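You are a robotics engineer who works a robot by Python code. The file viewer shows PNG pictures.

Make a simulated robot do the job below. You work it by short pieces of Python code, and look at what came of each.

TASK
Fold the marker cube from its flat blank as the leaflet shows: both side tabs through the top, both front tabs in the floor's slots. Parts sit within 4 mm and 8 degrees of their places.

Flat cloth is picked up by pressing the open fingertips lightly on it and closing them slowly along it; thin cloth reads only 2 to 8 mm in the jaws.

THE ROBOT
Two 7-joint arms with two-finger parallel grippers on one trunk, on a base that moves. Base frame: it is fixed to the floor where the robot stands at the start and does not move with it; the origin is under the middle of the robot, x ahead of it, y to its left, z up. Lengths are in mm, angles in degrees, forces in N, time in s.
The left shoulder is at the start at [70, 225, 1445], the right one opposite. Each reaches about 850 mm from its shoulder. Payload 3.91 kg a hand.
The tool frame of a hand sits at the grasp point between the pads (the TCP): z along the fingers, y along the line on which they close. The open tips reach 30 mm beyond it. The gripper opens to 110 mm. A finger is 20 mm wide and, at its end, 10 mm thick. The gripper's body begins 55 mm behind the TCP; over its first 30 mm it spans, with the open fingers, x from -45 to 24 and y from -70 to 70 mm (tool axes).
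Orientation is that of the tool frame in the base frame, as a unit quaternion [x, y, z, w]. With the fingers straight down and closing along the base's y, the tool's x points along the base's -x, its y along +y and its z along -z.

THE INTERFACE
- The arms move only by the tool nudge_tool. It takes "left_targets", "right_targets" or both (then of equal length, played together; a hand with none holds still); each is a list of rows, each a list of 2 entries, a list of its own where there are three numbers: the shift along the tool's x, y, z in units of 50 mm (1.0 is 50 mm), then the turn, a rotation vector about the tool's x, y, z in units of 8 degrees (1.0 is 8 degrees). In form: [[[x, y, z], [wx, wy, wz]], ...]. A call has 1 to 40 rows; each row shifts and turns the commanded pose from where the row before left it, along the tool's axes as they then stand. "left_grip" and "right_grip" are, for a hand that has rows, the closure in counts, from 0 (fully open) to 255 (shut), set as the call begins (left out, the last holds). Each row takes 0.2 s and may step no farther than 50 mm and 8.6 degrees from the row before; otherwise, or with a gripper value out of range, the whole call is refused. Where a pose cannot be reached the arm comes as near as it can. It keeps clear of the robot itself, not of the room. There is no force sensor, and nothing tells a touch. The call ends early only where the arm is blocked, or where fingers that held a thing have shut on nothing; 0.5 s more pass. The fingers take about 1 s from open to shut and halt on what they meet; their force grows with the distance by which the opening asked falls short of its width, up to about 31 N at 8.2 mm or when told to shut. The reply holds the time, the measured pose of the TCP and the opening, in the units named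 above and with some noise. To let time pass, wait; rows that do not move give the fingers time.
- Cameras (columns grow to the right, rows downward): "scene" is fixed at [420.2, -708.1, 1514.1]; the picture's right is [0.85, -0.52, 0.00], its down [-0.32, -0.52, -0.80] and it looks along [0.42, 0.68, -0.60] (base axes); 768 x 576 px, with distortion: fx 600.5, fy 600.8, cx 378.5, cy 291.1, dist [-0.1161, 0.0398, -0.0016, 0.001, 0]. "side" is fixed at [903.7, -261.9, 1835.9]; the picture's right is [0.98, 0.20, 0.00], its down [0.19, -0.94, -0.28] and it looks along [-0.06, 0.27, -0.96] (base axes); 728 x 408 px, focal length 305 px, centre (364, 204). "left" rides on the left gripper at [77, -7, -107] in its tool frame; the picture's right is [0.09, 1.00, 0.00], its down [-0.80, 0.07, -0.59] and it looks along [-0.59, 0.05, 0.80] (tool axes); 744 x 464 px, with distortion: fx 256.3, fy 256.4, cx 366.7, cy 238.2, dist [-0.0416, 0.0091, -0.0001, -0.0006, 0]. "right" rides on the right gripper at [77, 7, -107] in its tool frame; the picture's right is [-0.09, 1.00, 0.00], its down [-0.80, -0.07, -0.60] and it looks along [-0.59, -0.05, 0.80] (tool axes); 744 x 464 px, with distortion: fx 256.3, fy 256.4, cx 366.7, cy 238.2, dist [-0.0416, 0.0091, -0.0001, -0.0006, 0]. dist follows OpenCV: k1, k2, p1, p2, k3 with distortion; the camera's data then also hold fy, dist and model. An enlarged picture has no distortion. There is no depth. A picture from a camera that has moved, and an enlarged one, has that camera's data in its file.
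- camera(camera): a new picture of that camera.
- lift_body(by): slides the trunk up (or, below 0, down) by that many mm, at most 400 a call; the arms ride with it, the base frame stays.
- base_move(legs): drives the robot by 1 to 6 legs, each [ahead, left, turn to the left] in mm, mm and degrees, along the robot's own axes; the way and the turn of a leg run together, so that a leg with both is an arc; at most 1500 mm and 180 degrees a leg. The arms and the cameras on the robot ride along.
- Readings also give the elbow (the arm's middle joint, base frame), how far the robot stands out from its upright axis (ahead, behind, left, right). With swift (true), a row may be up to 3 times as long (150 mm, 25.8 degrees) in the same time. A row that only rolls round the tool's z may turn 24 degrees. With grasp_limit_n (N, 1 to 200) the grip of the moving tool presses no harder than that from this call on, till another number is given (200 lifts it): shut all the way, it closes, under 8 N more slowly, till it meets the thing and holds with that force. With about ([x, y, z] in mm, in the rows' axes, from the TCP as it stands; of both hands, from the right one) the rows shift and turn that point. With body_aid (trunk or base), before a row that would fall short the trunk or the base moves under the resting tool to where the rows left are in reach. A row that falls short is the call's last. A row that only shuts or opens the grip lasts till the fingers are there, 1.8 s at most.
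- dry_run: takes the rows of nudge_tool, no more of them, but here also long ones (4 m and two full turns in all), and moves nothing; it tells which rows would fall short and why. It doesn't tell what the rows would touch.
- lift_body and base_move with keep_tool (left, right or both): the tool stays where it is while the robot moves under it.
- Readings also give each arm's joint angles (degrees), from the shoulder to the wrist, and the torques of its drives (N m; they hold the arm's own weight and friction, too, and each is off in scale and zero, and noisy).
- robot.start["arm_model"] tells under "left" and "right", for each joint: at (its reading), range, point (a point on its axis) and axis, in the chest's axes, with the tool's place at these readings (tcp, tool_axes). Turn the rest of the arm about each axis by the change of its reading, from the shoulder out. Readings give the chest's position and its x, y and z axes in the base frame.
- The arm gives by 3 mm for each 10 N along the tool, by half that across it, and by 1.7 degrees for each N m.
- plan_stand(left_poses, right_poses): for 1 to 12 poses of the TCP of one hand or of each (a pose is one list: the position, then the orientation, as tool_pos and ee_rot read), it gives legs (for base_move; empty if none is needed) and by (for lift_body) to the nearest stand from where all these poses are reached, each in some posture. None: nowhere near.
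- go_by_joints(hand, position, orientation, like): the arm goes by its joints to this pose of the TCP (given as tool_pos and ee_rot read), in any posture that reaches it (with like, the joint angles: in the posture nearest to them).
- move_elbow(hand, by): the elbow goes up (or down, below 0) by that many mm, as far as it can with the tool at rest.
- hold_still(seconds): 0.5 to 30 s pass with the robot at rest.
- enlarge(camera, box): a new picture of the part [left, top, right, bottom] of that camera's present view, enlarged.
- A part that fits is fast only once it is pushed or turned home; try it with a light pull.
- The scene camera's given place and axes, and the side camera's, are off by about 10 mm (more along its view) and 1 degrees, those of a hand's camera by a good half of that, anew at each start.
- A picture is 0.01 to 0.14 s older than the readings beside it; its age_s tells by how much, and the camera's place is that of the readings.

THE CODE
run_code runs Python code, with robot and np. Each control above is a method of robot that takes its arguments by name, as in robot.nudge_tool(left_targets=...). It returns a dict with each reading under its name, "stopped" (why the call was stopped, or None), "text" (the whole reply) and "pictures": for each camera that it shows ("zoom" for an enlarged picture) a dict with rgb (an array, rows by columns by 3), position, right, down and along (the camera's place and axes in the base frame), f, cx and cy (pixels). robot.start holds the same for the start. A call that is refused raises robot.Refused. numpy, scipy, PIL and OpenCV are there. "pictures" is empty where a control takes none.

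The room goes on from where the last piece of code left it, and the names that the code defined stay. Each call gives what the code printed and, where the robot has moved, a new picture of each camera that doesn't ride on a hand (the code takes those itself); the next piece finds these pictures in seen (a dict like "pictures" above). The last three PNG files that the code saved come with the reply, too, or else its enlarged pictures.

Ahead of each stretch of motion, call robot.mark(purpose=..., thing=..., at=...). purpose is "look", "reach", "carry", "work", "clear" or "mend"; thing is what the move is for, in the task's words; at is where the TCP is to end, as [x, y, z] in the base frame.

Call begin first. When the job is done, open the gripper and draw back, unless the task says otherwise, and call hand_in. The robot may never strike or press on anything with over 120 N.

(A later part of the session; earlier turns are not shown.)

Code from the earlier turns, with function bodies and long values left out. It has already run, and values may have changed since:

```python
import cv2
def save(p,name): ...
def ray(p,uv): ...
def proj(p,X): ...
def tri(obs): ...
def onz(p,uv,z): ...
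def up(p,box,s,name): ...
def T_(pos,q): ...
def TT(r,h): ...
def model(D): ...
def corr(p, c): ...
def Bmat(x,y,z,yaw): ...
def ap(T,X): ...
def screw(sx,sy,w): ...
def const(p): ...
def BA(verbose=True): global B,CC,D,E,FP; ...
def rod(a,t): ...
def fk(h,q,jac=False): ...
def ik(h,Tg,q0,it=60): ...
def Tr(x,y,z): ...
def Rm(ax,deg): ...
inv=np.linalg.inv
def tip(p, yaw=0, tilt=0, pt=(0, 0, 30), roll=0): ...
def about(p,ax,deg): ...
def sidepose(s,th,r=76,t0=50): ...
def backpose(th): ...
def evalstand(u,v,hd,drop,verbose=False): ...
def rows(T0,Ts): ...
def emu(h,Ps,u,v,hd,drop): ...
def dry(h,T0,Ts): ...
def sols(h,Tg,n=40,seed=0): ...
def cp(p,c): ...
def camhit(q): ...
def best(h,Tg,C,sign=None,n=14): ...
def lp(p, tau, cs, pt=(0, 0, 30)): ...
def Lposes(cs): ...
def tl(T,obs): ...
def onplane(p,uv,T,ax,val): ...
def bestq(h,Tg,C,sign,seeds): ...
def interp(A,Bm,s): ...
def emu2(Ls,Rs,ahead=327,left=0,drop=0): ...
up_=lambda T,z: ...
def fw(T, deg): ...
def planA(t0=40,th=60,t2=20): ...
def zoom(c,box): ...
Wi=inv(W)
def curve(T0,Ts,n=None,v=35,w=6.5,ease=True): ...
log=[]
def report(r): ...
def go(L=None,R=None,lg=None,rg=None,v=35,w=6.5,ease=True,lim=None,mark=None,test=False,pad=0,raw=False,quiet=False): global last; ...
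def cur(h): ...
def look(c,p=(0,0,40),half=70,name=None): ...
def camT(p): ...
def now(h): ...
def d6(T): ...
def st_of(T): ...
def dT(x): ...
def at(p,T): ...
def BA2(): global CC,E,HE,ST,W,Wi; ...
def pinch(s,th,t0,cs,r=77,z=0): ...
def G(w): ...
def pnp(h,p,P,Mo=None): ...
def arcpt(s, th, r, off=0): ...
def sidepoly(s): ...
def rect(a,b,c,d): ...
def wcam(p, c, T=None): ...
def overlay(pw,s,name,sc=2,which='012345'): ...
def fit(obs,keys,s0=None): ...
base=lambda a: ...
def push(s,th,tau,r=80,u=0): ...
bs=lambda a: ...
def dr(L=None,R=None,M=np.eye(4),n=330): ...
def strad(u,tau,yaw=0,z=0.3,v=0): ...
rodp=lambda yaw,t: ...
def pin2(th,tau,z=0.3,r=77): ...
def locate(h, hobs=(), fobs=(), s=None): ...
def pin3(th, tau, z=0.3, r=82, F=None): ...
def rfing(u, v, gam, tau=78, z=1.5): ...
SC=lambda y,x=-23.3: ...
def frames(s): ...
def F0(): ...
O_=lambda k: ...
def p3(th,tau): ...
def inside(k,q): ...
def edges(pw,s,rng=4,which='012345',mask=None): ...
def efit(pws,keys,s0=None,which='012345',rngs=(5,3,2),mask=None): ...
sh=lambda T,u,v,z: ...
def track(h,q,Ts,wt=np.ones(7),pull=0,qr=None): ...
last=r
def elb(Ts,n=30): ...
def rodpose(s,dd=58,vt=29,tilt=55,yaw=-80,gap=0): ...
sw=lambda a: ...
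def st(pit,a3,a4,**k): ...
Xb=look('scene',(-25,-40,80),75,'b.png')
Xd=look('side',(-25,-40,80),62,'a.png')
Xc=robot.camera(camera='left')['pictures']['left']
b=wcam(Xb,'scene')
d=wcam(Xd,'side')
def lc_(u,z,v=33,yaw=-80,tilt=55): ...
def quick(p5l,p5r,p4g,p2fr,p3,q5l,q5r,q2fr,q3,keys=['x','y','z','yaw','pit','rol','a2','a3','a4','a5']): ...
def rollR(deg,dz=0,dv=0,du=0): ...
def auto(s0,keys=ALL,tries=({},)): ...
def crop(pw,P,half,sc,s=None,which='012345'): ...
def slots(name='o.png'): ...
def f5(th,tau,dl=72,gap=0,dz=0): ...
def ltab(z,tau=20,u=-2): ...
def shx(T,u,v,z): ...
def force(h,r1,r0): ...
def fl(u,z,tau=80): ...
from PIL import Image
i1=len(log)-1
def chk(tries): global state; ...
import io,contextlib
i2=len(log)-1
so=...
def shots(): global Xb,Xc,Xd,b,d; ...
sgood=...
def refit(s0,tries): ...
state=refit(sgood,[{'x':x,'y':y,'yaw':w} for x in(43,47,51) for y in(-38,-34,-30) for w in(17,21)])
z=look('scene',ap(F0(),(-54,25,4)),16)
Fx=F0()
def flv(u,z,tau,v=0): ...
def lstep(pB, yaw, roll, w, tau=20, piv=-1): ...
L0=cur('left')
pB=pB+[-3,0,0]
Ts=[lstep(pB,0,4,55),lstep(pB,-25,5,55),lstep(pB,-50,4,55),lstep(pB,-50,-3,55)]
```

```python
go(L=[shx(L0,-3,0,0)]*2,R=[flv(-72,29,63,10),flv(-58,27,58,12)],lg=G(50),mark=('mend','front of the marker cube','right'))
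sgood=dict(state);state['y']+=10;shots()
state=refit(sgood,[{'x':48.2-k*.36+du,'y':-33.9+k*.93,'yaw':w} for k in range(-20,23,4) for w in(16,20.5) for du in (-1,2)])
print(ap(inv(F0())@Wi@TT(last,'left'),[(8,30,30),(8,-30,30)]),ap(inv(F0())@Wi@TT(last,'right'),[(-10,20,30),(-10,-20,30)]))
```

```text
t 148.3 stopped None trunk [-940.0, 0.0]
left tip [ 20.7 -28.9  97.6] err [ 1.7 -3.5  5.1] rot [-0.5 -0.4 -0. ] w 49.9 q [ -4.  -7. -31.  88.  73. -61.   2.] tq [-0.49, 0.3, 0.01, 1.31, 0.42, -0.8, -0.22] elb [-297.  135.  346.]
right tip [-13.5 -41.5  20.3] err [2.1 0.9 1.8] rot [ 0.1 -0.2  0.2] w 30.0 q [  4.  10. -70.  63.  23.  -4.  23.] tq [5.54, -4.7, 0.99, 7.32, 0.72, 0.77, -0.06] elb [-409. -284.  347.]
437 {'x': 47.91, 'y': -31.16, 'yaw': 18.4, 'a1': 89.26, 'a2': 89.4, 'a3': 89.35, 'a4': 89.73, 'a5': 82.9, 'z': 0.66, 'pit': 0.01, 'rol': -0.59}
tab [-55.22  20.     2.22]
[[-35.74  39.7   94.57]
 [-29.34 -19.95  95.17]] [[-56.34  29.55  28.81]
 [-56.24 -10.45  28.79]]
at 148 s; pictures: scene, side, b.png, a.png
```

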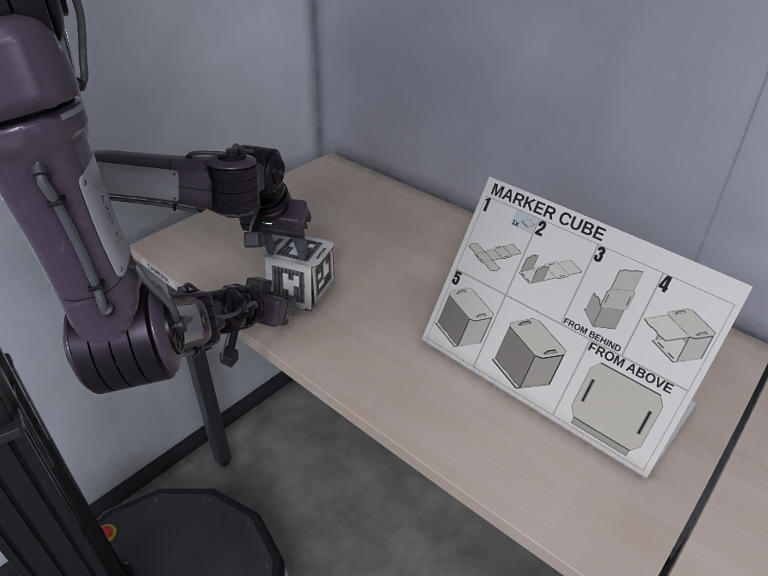

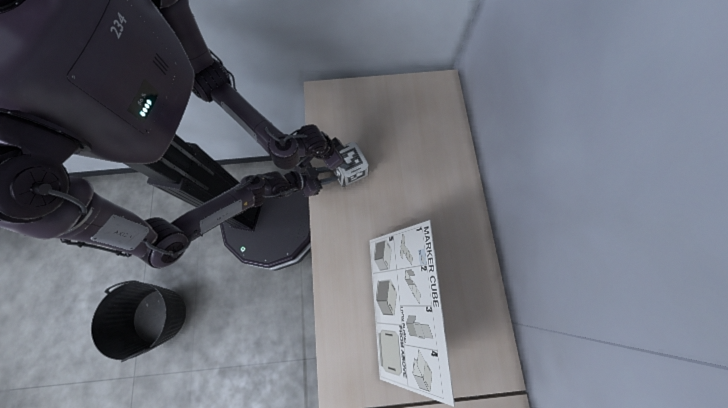

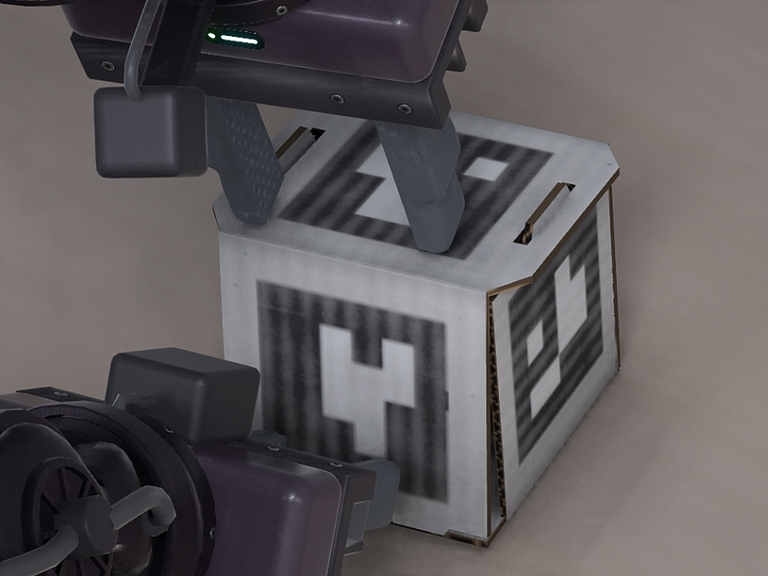

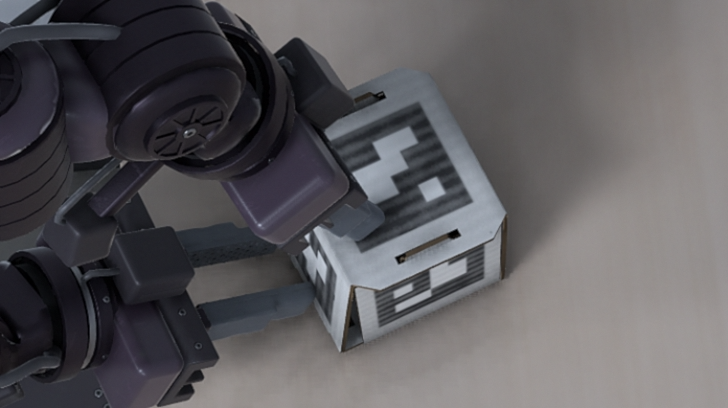

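```python
Fx=F0();pc=ap(inv(Fx)@cur('left'),(8,-30,30));print(pc)
pB=np.array([-30,-18.8,89.6]);R0=cur('right');R1=flv(-53.8,26.5,58,9.3)
i3=len(log)-1
Ls=[lstep(pB,y,r,50) for y,r in((5,3.5),(0,5.5),(-7,5.5),(-14.5,5.5),(-22,5.5),(-29.5,5),(-37,4.5),(-44,4),(-49,3),(-51.5,1),(-52,-1.5),(-52,-3))]
pA=ap(inv(Fx)@lstep(pB,-52,0,50),(8,30,30));print(pA)
Ls[-2]=lstep(pA+[0,0,-.5],-52,-1.5,50,piv=1);Ls[-1]=lstep(pA+[0,0,-.8],-52,-3,50,piv=1)
go(L=Ls,R=[R1]*len(Ls),raw=True,mark=('mend','top of the marker cube','left'))
sgood=dict(state);shots()
state=refit(sgood,[{'x':sgood['x']+a,'y':sgood['y']+c,'yaw':sgood['yaw']+w} for a in(-3,0,3) for c in(-3,0,3) for w in(0,-4)])
print(ap(inv(F0())@Wi@TT(last,'left'),[(8,30,30),(8,-30,30)]),ap(inv(F0())@Wi@TT(last,'right'),[(-10,20,30),(-10,-20,30)]),force('right',log[-1][0],log[i3][0]))
```

```text
[-29.84 -16.03  89.78]
[17.28 18.14 89.6 ]
t 151.3 stopped None trunk [-940.0, 0.0]
left tip [ 48.3 -38.3  97.9] err [-0.  -0.9  4.8] rot [ 0.2 -0.8  0.2] w 49.8 q [-14.  -8.  -6.  98.   8. -65. -19.] tq [1.19, 0.03, -0.35, 2.48, 0.07, -0.46, -0.22] elb [-337.  152.  353.]
right tip [-10.  -41.1  18.8] err [ 1.1 -0.1  0.8] rot [ 0.1 -0.2 -0. ] w 30.0 q [  4.   9. -70.  62.  23.  -4.  23.] tq [7.73, -5.35, 1.65, 7.68, 0.65, 0.94, 0.02] elb [-405. -280.  347.]
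420 {'x': 48.67, 'y': -31.02, 'yaw': 17.47, 'a1': 89.3, 'a2': 89.39, 'a3': 89.34, 'a4': 89.79, 'a5': 83.03, 'z': 0.63, 'pit': 0.11, 'rol': 0.05}
tab [-54.93  20.     2.11]
[[ 15.91  17.77  93.86]
 [-30.6  -20.06  96.37]] [[-54.08  28.05  27.29]
 [-53.44 -11.94  27.3 ]] [ 5.75  0.14 -2.96]
at 151 s; pictures: scene, side, b.png, a.png
```

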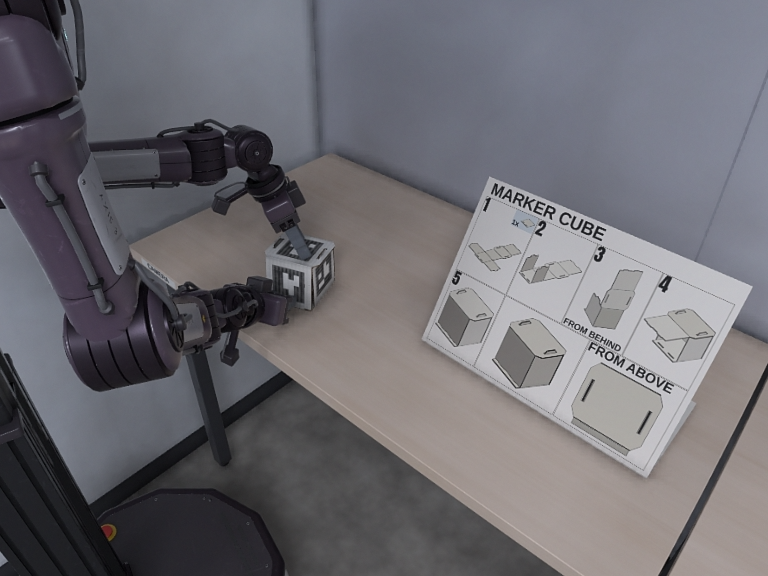

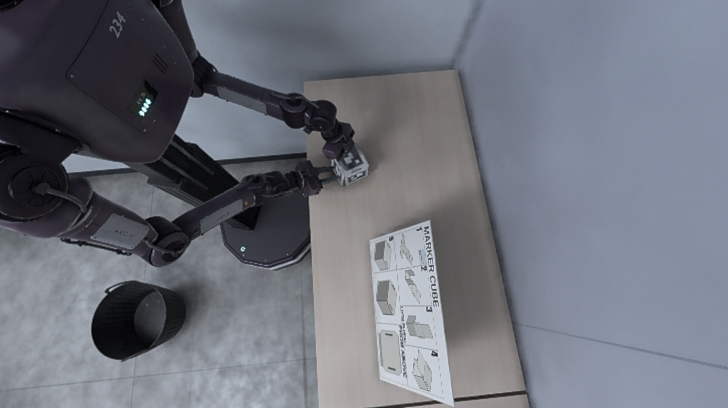

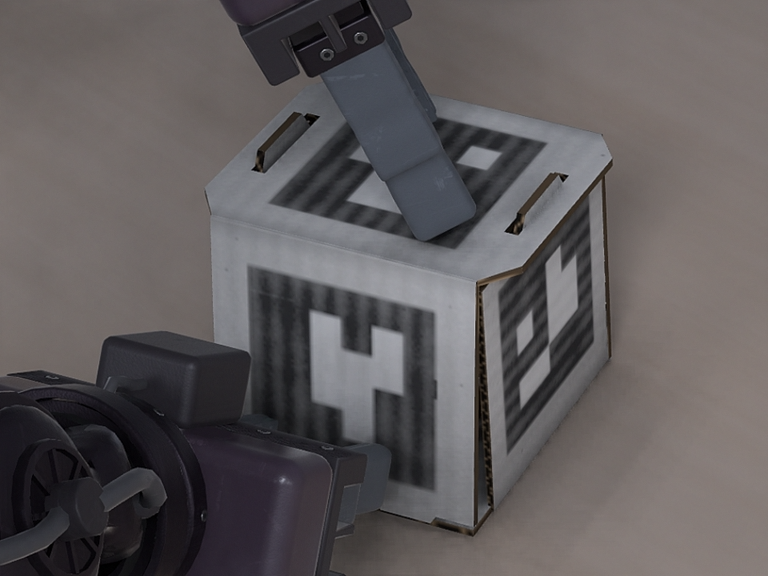

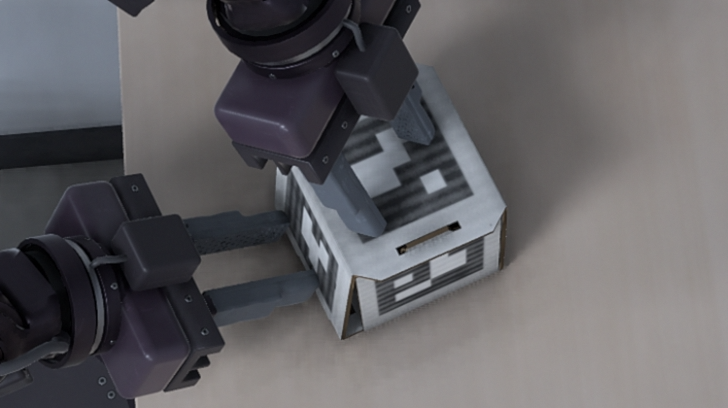

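```python
Fx=F0()
go(R=[flv(-51.5,30.5,58,8.3),flv(-46.5,33,58,8.3)],v=3,mark=('work','front tabs of the marker cube'))
sgood=dict(state);shots()
def refit2(sg):
    with contextlib.redirect_stdout(io.StringIO()):
        s=auto(sg,tries=[dict(x=sg['x']+dx,a5=a5,pit=p,z=.5-p*1.76) for dx,p in((0,0),(4,0),(4,-2.5)) for a5 in(83,85.5,88,90)])
    n=sum(len(edges(p,s,1.5)) for p in(b,d));print(n,{k:round(float(v),2) for k,v in s.items()})
    F=frames(s);print('tab',ap(inv(F['0'])@F['5'],(316.4,20,3)));return s
state=refit2(sgood)
print(ap(inv(F0())@Wi@TT(last,'left'),[(8,30,30),(8,-30,30)]),ap(inv(F0())@Wi@TT(last,'right'),[(-10,20,30),(-10,-20,30)]),force('right',log[-1][0],log[i3][0]))
```

```text
t 152.5 stopped None trunk [-940.0, 0.0]
left tip [ 53.6 -37.1  97.3] err [5.2 0.4 4.2] rot [ 0.2 -1.4  0.3] w 50.3 q [-14.  -8.  -6.  98.   8. -65. -19.] tq [-1.42, -0.51, -2.87, 1.93, -0.24, -1.65, -0.07] elb [-339.  151.  351.]
right tip [ -6.2 -40.8  20.8] err [-2.9 -2.2 -3.7] rot [-0.3  0.6  0.5] w 30.0 q [  4.   9. -70.  63.  23.  -6.  23.] tq [12.24, -8.32, 2.94, 10.96, 1.44, 1.95, 0.05] elb [-405. -280.  351.]
420 {'x': 52.52, 'y': -29.14, 'yaw': 18.09, 'a1': 89.29, 'a2': 89.43, 'a3': 89.4, 'a4': 89.64, 'a5': 83.56, 'z': 0.31, 'pit': 0.17, 'rol': 0.04}
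tab [-54.33  20.     2.17]
[[ 17.23  16.52  93.33]
 [-29.67 -20.83  95.55]] [[-53.99  27.15  29.2 ]
 [-54.04 -12.85  29.27]] [12.04 -0.18 -0.11]
at 153 s; pictures: scene, side, b.png, a.png
```

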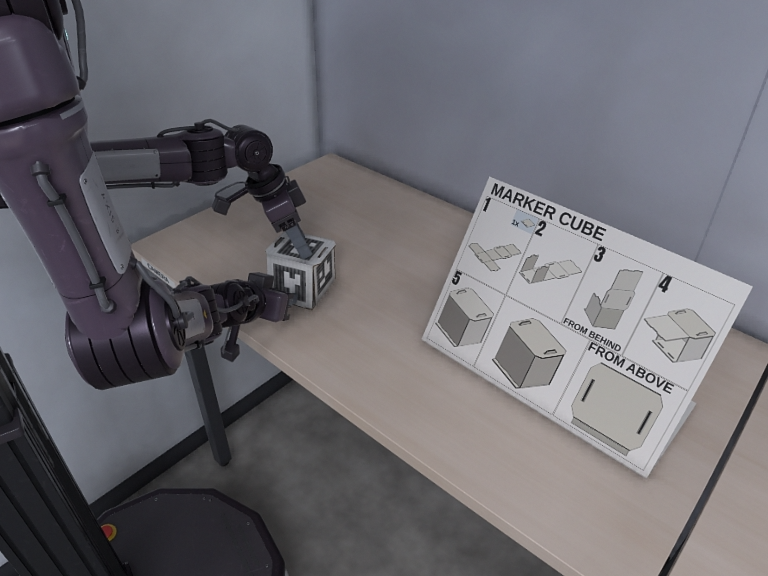

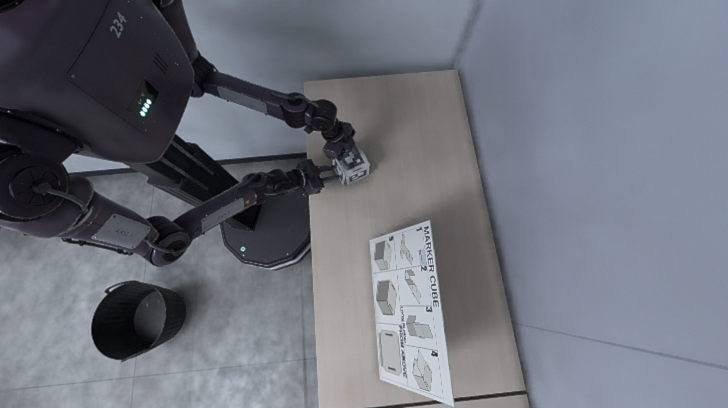

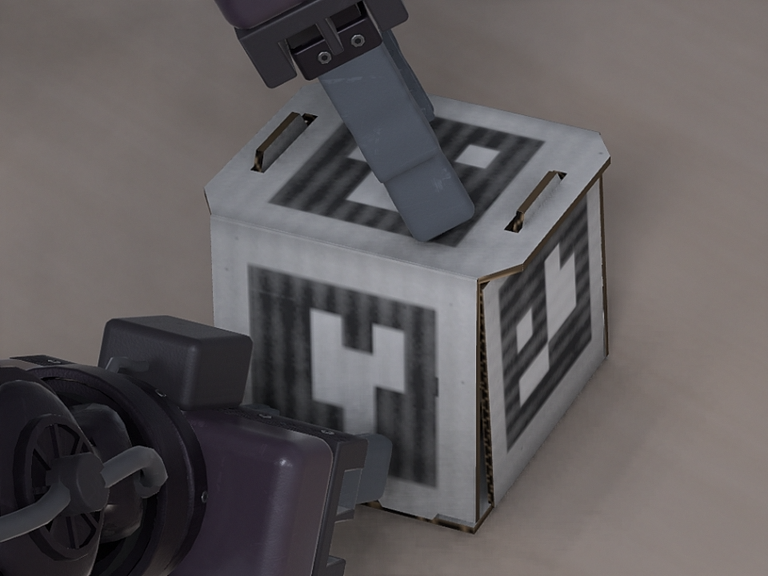

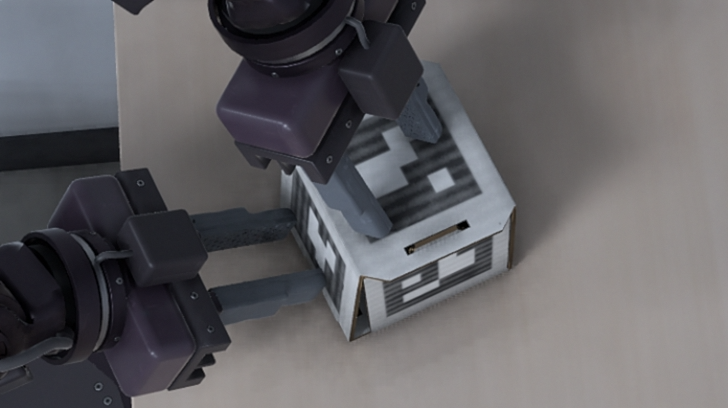

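```python
Fx=F0();L0=cur('left')
def lA(z,roll=-2,v=46,u=0,yaw=-35,tau=12): return lstep((u,v,z),yaw,roll,50,tau,piv=1)
print(ap(inv(Fx)@L0,[(8,30,30),(8,-30,30)]),ap(inv(Fx)@lA(98.6),[(8,30,30),(8,-30,30)]))
H5=np.array([-44.,0,98.])
go(L=[up_(L0,16),lA(104),lA(93),lA(93),lA(93)],R=[flv(-84,88,72),flv(-60,80,75),flv(-30,80,75),flv(-30,88,75),flv(-30,95,75)],test=True)
for T in (flv(-60,80,75),flv(-30,80,75),f5(39,58,80),f5(89,62,78)): print(ap(T,(77,7,-107)))
go(L=[up_(L0,16),lA(104),lA(93),lA(93),lA(93),lA(93,9)],R=[flv(-84,88,72),f5(39,66,62,gap=6),f5(39,58,80),f5(60,60,80),f5(89,62,78),f5(89,62,78)],test=True);
```

```text
[[ 12.17  17.74  88.8 ]
 [-34.84 -19.4   91.94]] [[ -0.    46.    98.6 ]
 [-34.39  -3.12 100.69]]
6 every row is in reach
[-153.87  -89.22   31.42]
[-125.36  -79.9    31.42]
[-195.65 -102.87   64.6 ]
[-147.67  -87.19   27.54]
8 every row is in reach
at 153 s; pictures: scene, side
```

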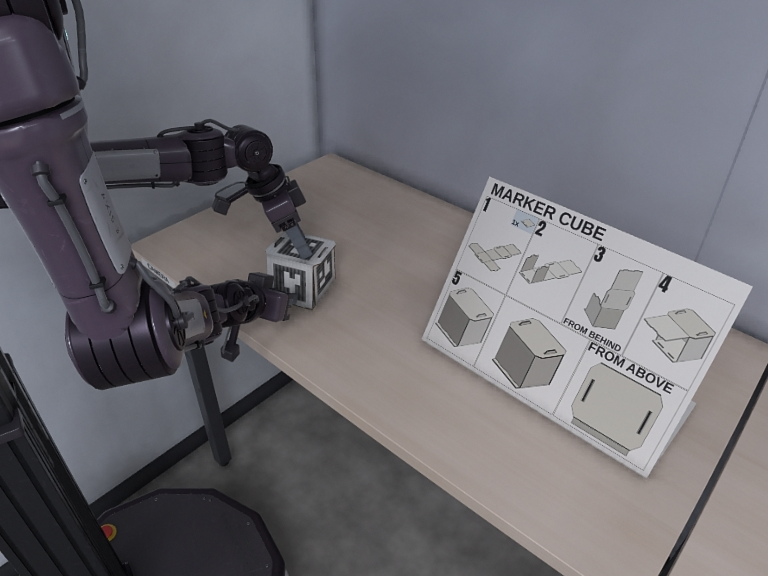

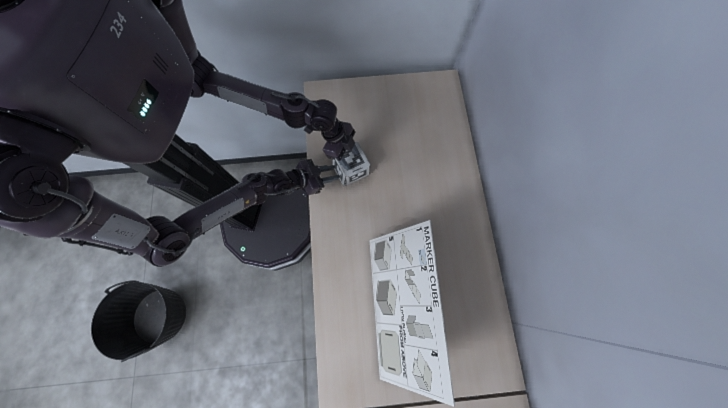

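```python
Rs=[flv(-55,31,58,7),flv(-68,37,60,5),flv(-80,52,64,2),flv(-86,70,68,0),flv(-86,83,71),flv(-84,88,72),flv(-84,88,72),flv(-84,88,72),flv(-84,88,72)]
L1=shx(L0,3.5,-1,0)
Ls=[L1,L1,L1,up_(L1,2),up_(L1,7),lA(101,-2.5,21,13,-49,18.5),lA(103.5,-2,33,7,-43,15.5),lA(103.5,-2,43,1.5,-37,13),lA(103,-2)]
go(L=Ls,R=Rs,rg=G(99.5),raw=True,mark=('mend','side tab of the marker cube','left'))
sgood=dict(state);shots()
with contextlib.redirect_stdout(io.StringIO()): state=auto(dict(sgood,a5=46),tries=[dict(x=sgood['x']+a,y=sgood['y']+c,a5=e) for a in(-3,0,3) for c in(-2,1) for e in (46,49)])
state=refit(state,[{}])
print(ap(inv(F0())@Wi@TT(last,'left'),[(8,30,30),(8,-30,30)]),ap(inv(F0())@Wi@TT(last,'right'),[(-10,50,30),(-10,-50,30)]))
Xc=robot.camera(camera='left')['pictures']['left'];save(Xc,'c.png')
```

```text
t 155.4 stopped None trunk [-940.0, 0.0]
left tip [ 36.9 -17.6 104.8] err [-0.1 -1.3 -0.9] rot [-0.  -0.4  0.1] w 50.0 q [-11.  -2. -16.  99.  26. -75.  -9.] tq [6.15, -0.89, -1.75, 7.58, -0.38, 0.07, -0.23] elb [-314.  180.  348.]
right tip [-28.6 -55.7  79.2] err [1.7 0.5 0.7] rot [0.  0.3 0. ] w 100.1 q [ -1.  17. -71.  73.  31.   8.  21.] tq [4.84, -2.08, 1.11, 7.52, 0.55, 0.89, 0.01] elb [-445. -311.  353.]
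323 {'x': 52.3, 'y': -28.29, 'yaw': 18.1, 'a1': 89.26, 'a2': 89.33, 'a3': 89.43, 'a4': 89.68, 'a5': 54.52, 'z': 0.4, 'pit': 0.1, 'rol': -0.05}
tab [-97.09  20.    18.42]
[[ -0.59  43.93 102.09]
 [-34.96  -5.21 104.08]] [[-82.28  49.02  88.79]
 [-82.21 -50.98  88.56]]
at 155 s; pictures: scene, side, b.png, a.png, c.png
```

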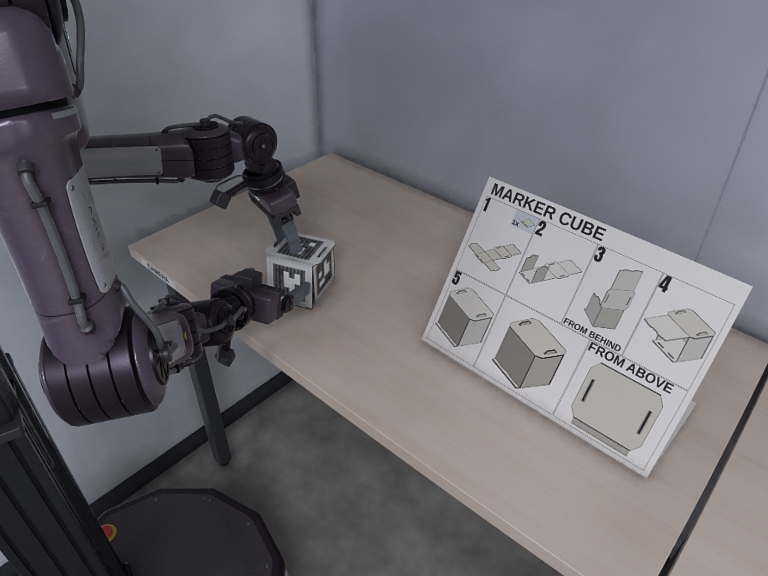

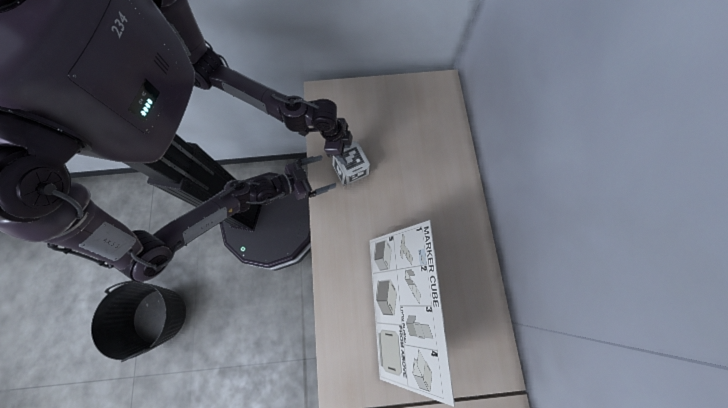

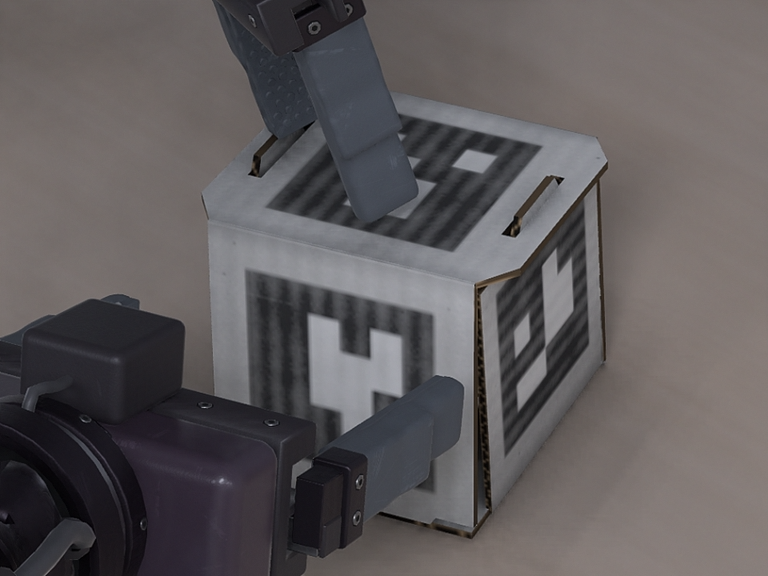

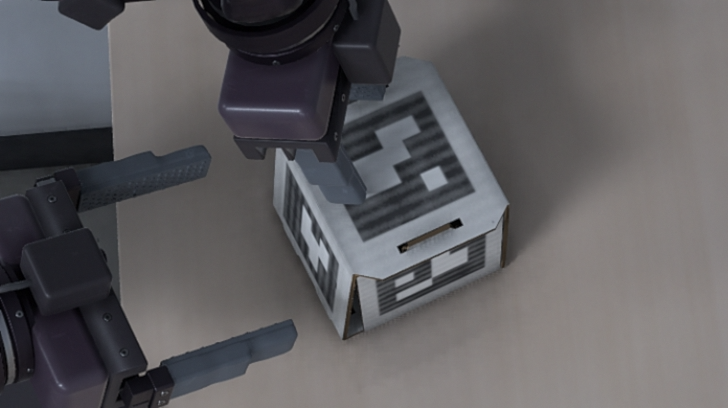

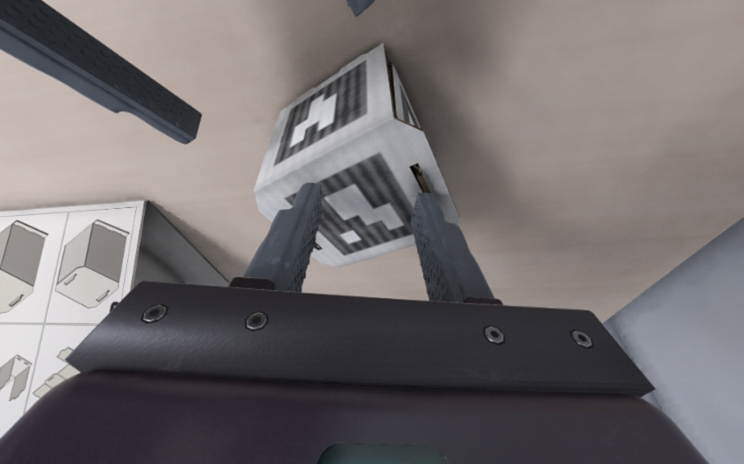

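```python
state=refit(dict(state,a5=83.2),[{}]);Fx=F0()
print(ap(inv(Fx)@Wi@TT(last,'left'),[(8,25,30),(8,30,30),(8,35,30),(-8,25,30),(-8,35,30)]))
z=zoom('left',[380,140,500,215]);save(z,'c.png')
z=look('scene',ap(Fx,(0,45,98)),20);zz=wcam(z,'scene');im=np.ascontiguousarray(np.clip(z['rgb']*1.5,0,255).astype(np.uint8))
for P,col in ((ap(Wi@TT(last,'left'),[(10,25,10),(10,25,30),(-10,25,30),(-10,25,10)]),(255,0,0)),(ap(Wi@TT(last,'left'),[(10,35,10),(10,35,30),(10,25,30)]),(255,255,0)),(ap(frames(state)['1'],[(-12,142.1,0),(12,142.1,0),(12,142.1,3),(-12,142.1,3),(-12,142.1,0)]),(0,255,0))):
    cv2.polylines(im,[np.round(proj(zz,P)).astype(np.int32)],False,col,1,cv2.LINE_AA)
Image.fromarray(im).save('b.png')
save(robot.camera(camera='right')['pictures']['right'],'a.png')
```

```text
442 {'x': 52.26, 'y': -28.26, 'yaw': 18.18, 'a1': 89.24, 'a2': 89.42, 'a3': 89.36, 'a4': 89.58, 'a5': 83.68, 'z': 0.42, 'pit': 0.13, 'rol': 0.04}
tab [-54.24  20.     2.33]
[[ -3.37  39.8  102.26]
 [ -0.5   43.89 102.09]
 [  2.37  47.98 101.93]
 [  9.49  30.92 105.68]
 [ 15.23  39.1  105.35]]
at 155 s; pictures: c.png, b.png, a.png
```

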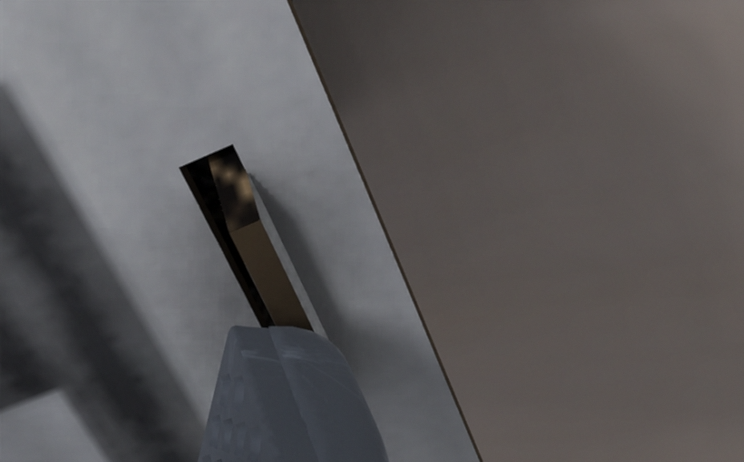

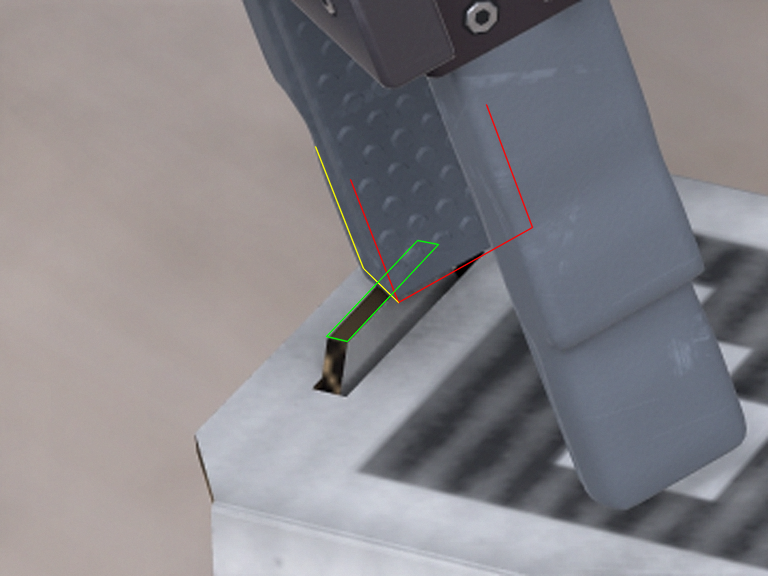

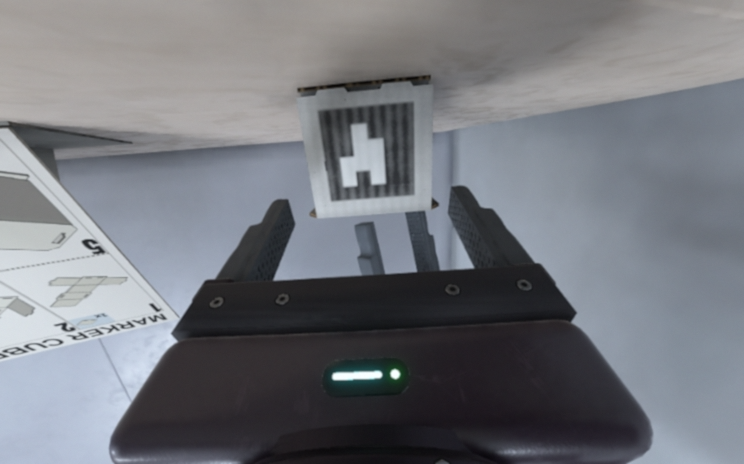

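```python
i4=len(log)-1
Ls=[lA(102.8,-2,47.5),lA(101.3,-2,48.6),lA(99,-2,48.6),lA(96.3,-2,48),lA(93.8,-2,47.2)]
Rs=[flv(-78,85.5,73,.6),flv(-63,82,74.5,.6),flv(-47,81,75,.6),flv(-35,82,75,.6),flv(-31,84,75,.6)]
go(L=Ls,R=Rs,raw=True,mark=('mend','top of the marker cube','right'))
shots();state=refit(state,[{}])
print(ap(inv(F0())@Wi@TT(last,'left'),[(8,30,30),(8,-30,30)]),ap(inv(F0())@Wi@TT(last,'right'),[(-10,50,30),(-10,-50,30)]),force('left',log[-1][0],log[i4][0]))
z=zoom('left',[380,140,500,215]);save(z,'c.png')
```

```text
t 156.9 stopped None trunk [-940.0, 0.0]
left tip [ 37.2 -13.7 100.6] err [0.8 0.6 4.1] rot [ 0.3 -0.8  0.1] w 50.0 q [-11.  -2. -16.  98.  26. -74.  -9.] tq [2.96, -0.48, -0.9, 3.33, -0.28, -0.28, -0.19] elb [-316.  179.  348.]
right tip [ 21.  -39.1  75.5] err [ 0.8 -0.9  1.2] rot [-0.3  0.1  0.3] w 100.1 q [  4.   8. -69.  60.  29.  13.  23.] tq [6.48, -4.08, 1.06, 7.91, 0.69, 0.76, 0.01] elb [-405. -275.  350.]
311 {'x': 52.53, 'y': -28.25, 'yaw': 18.0, 'a1': 90.27, 'a2': 89.36, 'a3': 89.57, 'a4': 89.47, 'a5': 86.22, 'z': 0.25, 'pit': 0.17, 'rol': -0.15}
tab [-50.37  20.     1.8 ]
[[  0.51  47.6   98.1 ]
 [-33.64  -1.71  99.64]] [[-31.13  49.53  84.94]
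 [-30.35 -50.47  85.4 ]] [  0.97  -0.17 -10.8 ]
at 157 s; pictures: scene, side, b.png, a.png, c.png
```

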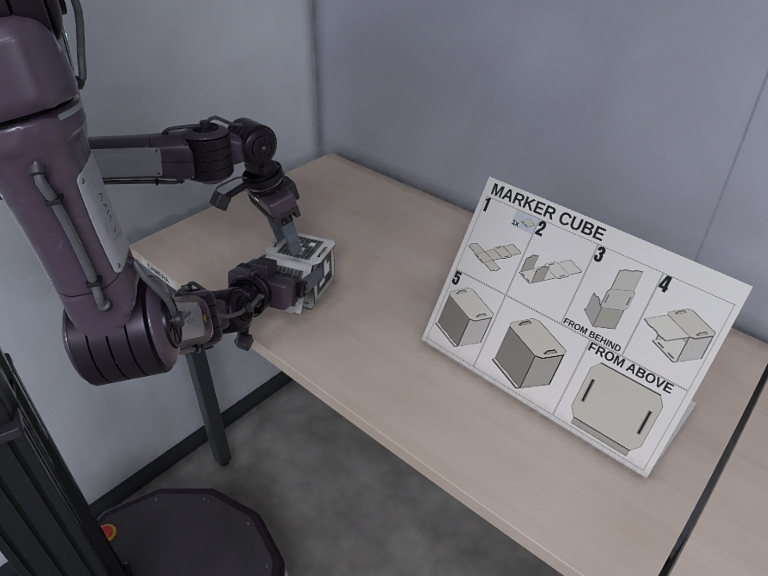

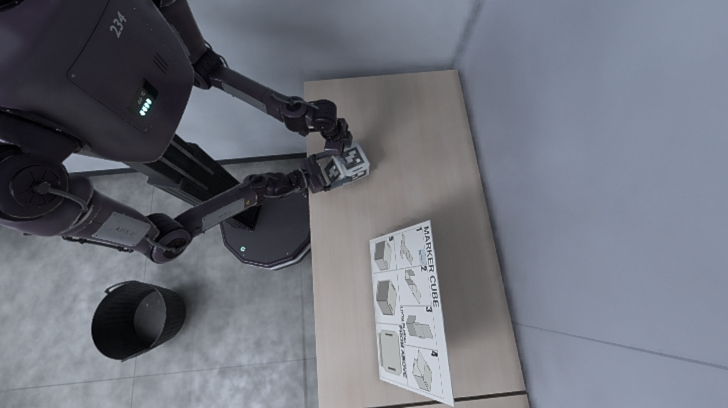

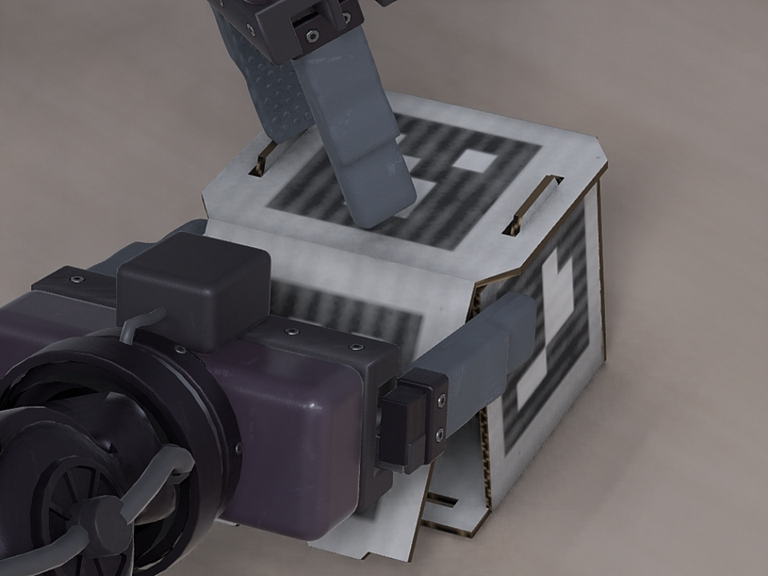

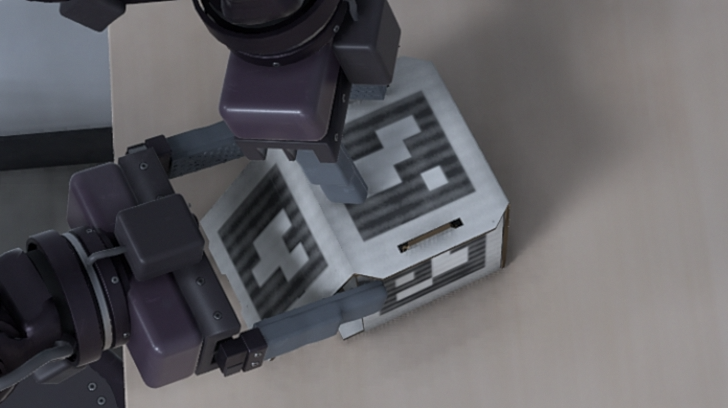

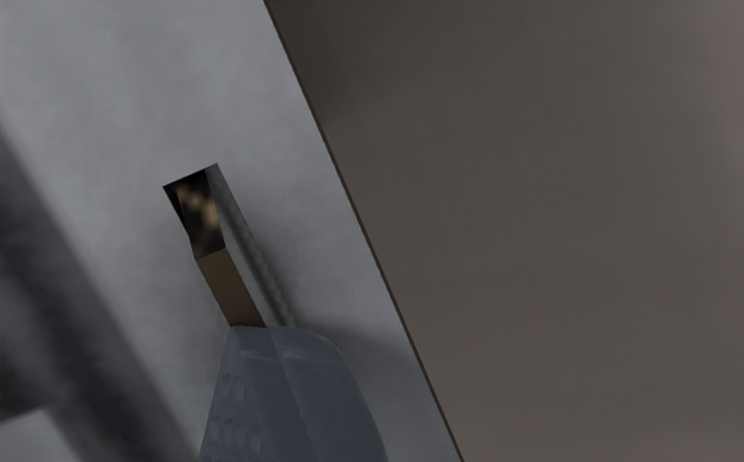

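```python
i5=len(log)-1
go(R=[flv(-31,93.7,75,.6)],v=4,mark=('mend','top of the marker cube'))
shots()
def refit3(sg,tries):
    with contextlib.redirect_stdout(io.StringIO()): s=auto(sg,tries=tries)
    n=sum(len(edges(p,s,1.5)) for p in(b,d));print(n,{k:round(float(v),2) for k,v in s.items()})
    F=frames(s);print('tab',ap(inv(F['0'])@F['5'],(316.4,20,3)));return s
state=refit3(dict(state,a5=48),[dict(a4=a,a5=e) for a in(89.4,88,86.5,85.3) for e in(46,49)])
print(ap(inv(F0())@Wi@TT(last,'left'),[(8,30,30),(8,-30,30)]),ap(inv(F0())@Wi@TT(last,'right'),[(-10,50,30),(-10,-50,30)]),force('left',log[-1][0],log[i4][0]),force('right',log[-1][0],log[i5][0]))
z=zoom('left',[260,120,500,270]);save(z,'c.png')
```

```text
t 157.9 stopped None trunk [-940.0, 0.0]
left tip [ 36.8 -16.6 101.7] err [ 0.4 -2.3  5.2] rot [ 0.3 -0.5  0.2] w 49.9 q [-10.  -2. -16.  98.  26. -75.  -9.] tq [2.49, -0.13, -0.65, 3.58, -0.33, -0.06, -0.25] elb [-315.  178.  347.]
right tip [ 21.7 -38.7  82.7] err [ 1.5 -0.5 -1.3] rot [-0.2 -0.   0.2] w 100.2 q [  4.   9. -69.  63.  28.  11.  22.] tq [6.9, -4.88, 1.73, 8.4, 1.26, 1.29, 0.03] elb [-405. -284.  349.]
401 {'x': 52.52, 'y': -28.4, 'yaw': 18.12, 'a1': 90.51, 'a2': 89.42, 'a3': 89.43, 'a4': 87.57, 'a5': 52.25, 'z': 0.27, 'pit': 0.26, 'rol': -0.09}
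tab [-102.51   20.     25.98]
[[ -0.65  45.11  99.15]
 [-34.81  -4.18 100.81]] [[-30.13  49.85  92.14]
 [-29.71 -50.15  92.58]] [  1.82  -0.43 -11.49] [-1.36 -0.9   3.15]
at 158 s; pictures: scene, side, b.png, a.png, c.png
```

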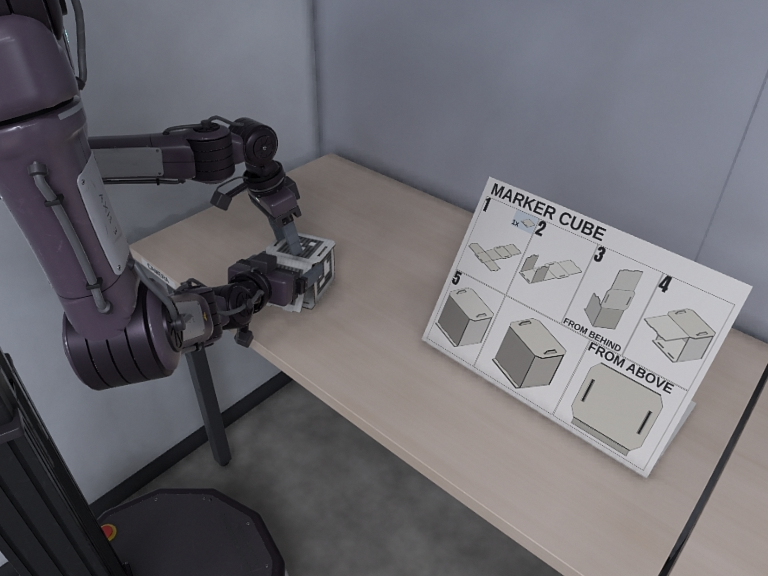

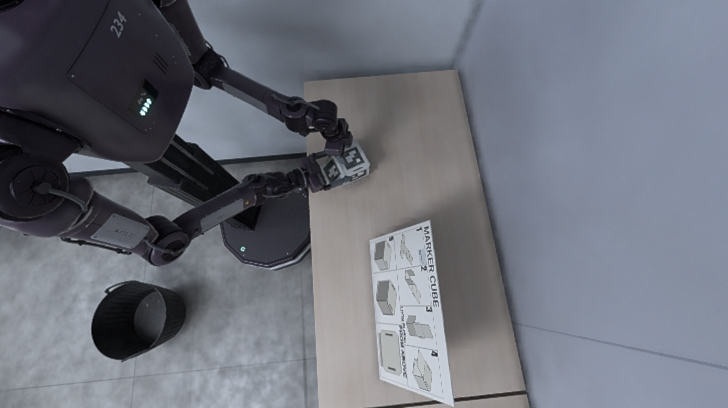

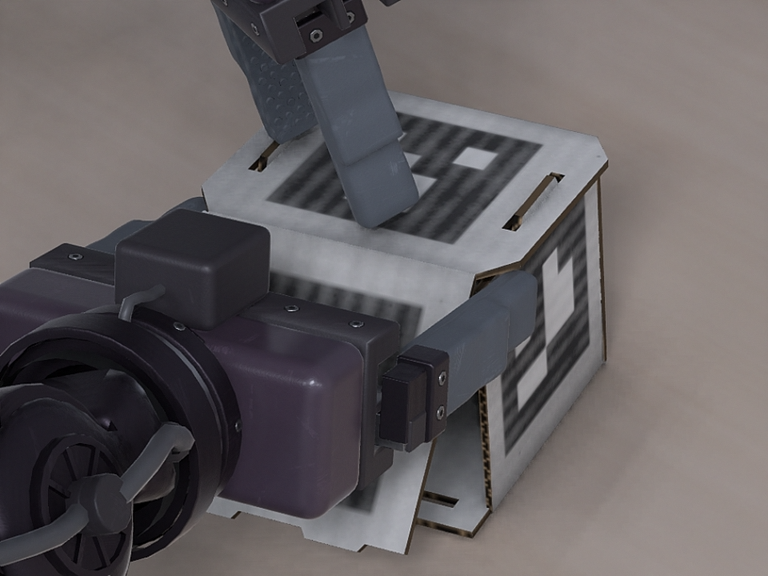

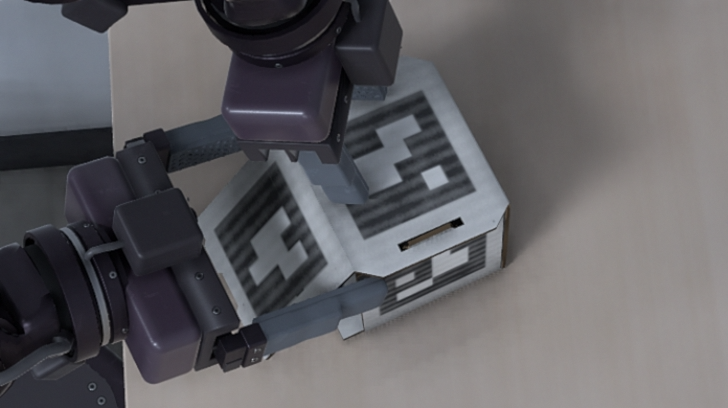

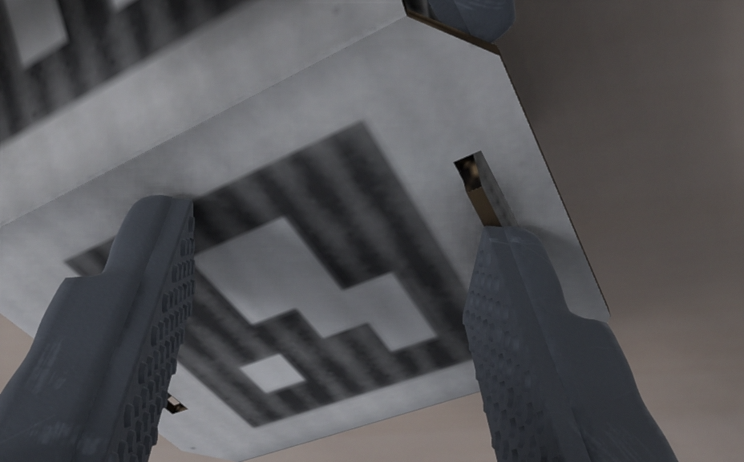

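```python
go(R=[flv(-31,96,75,.6)],v=2,mark=('mend','top of the marker cube'))
shots()
state=refit3(state,[dict(a4=a) for a in(87.5,86.5,85.3)])
print(ap(inv(F0())@Wi@TT(last,'left'),[(8,30,30),(8,-30,30)]),ap(inv(F0())@Wi@TT(last,'right'),[(-10,50,30),(-10,-50,30)]),force('left',log[-1][0],log[i4][0]),force('right',log[-1][0],log[i5][0]))
z=zoom('left',[260,120,500,270]);save(z,'c.png')
```

```text
t 158.6 stopped None trunk [-940.0, 0.0]
left tip [ 36.9 -16.9 102. ] err [ 0.6 -2.6  5.5] rot [-0.  -0.4  0.1] w 49.9 q [-11.  -2. -15.  98.  26. -75.  -9.] tq [2.03, -0.23, -0.99, 3.7, -0.37, -0.14, -0.35] elb [-315.  179.  348.]
right tip [ 22.5 -39.3  85. ] err [ 2.3 -1.2 -1.3] rot [-0.2  0.1  0.2] w 100.0 q [  4.   9. -69.  64.  28.  11.  22.] tq [6.87, -5.29, 1.12, 9.64, 1.0, 1.44, 0.04] elb [-408. -282.  346.]
395 {'x': 52.6, 'y': -28.37, 'yaw': 18.09, 'a1': 90.27, 'a2': 89.4, 'a3': 89.41, 'a4': 85.67, 'a5': 51.97, 'z': 0.47, 'pit': 0.16, 'rol': 0.03}
tab [-104.92   20.     31.28]
[[ -0.64  44.8   99.29]
 [-34.91  -4.41 101.29]] [[-29.63  48.98  94.51]
 [-29.16 -51.02  94.85]] [  1.11  -0.52 -11.24] [-1.33  0.3   3.88]
at 159 s; pictures: scene, side, b.png, a.png, c.png
```

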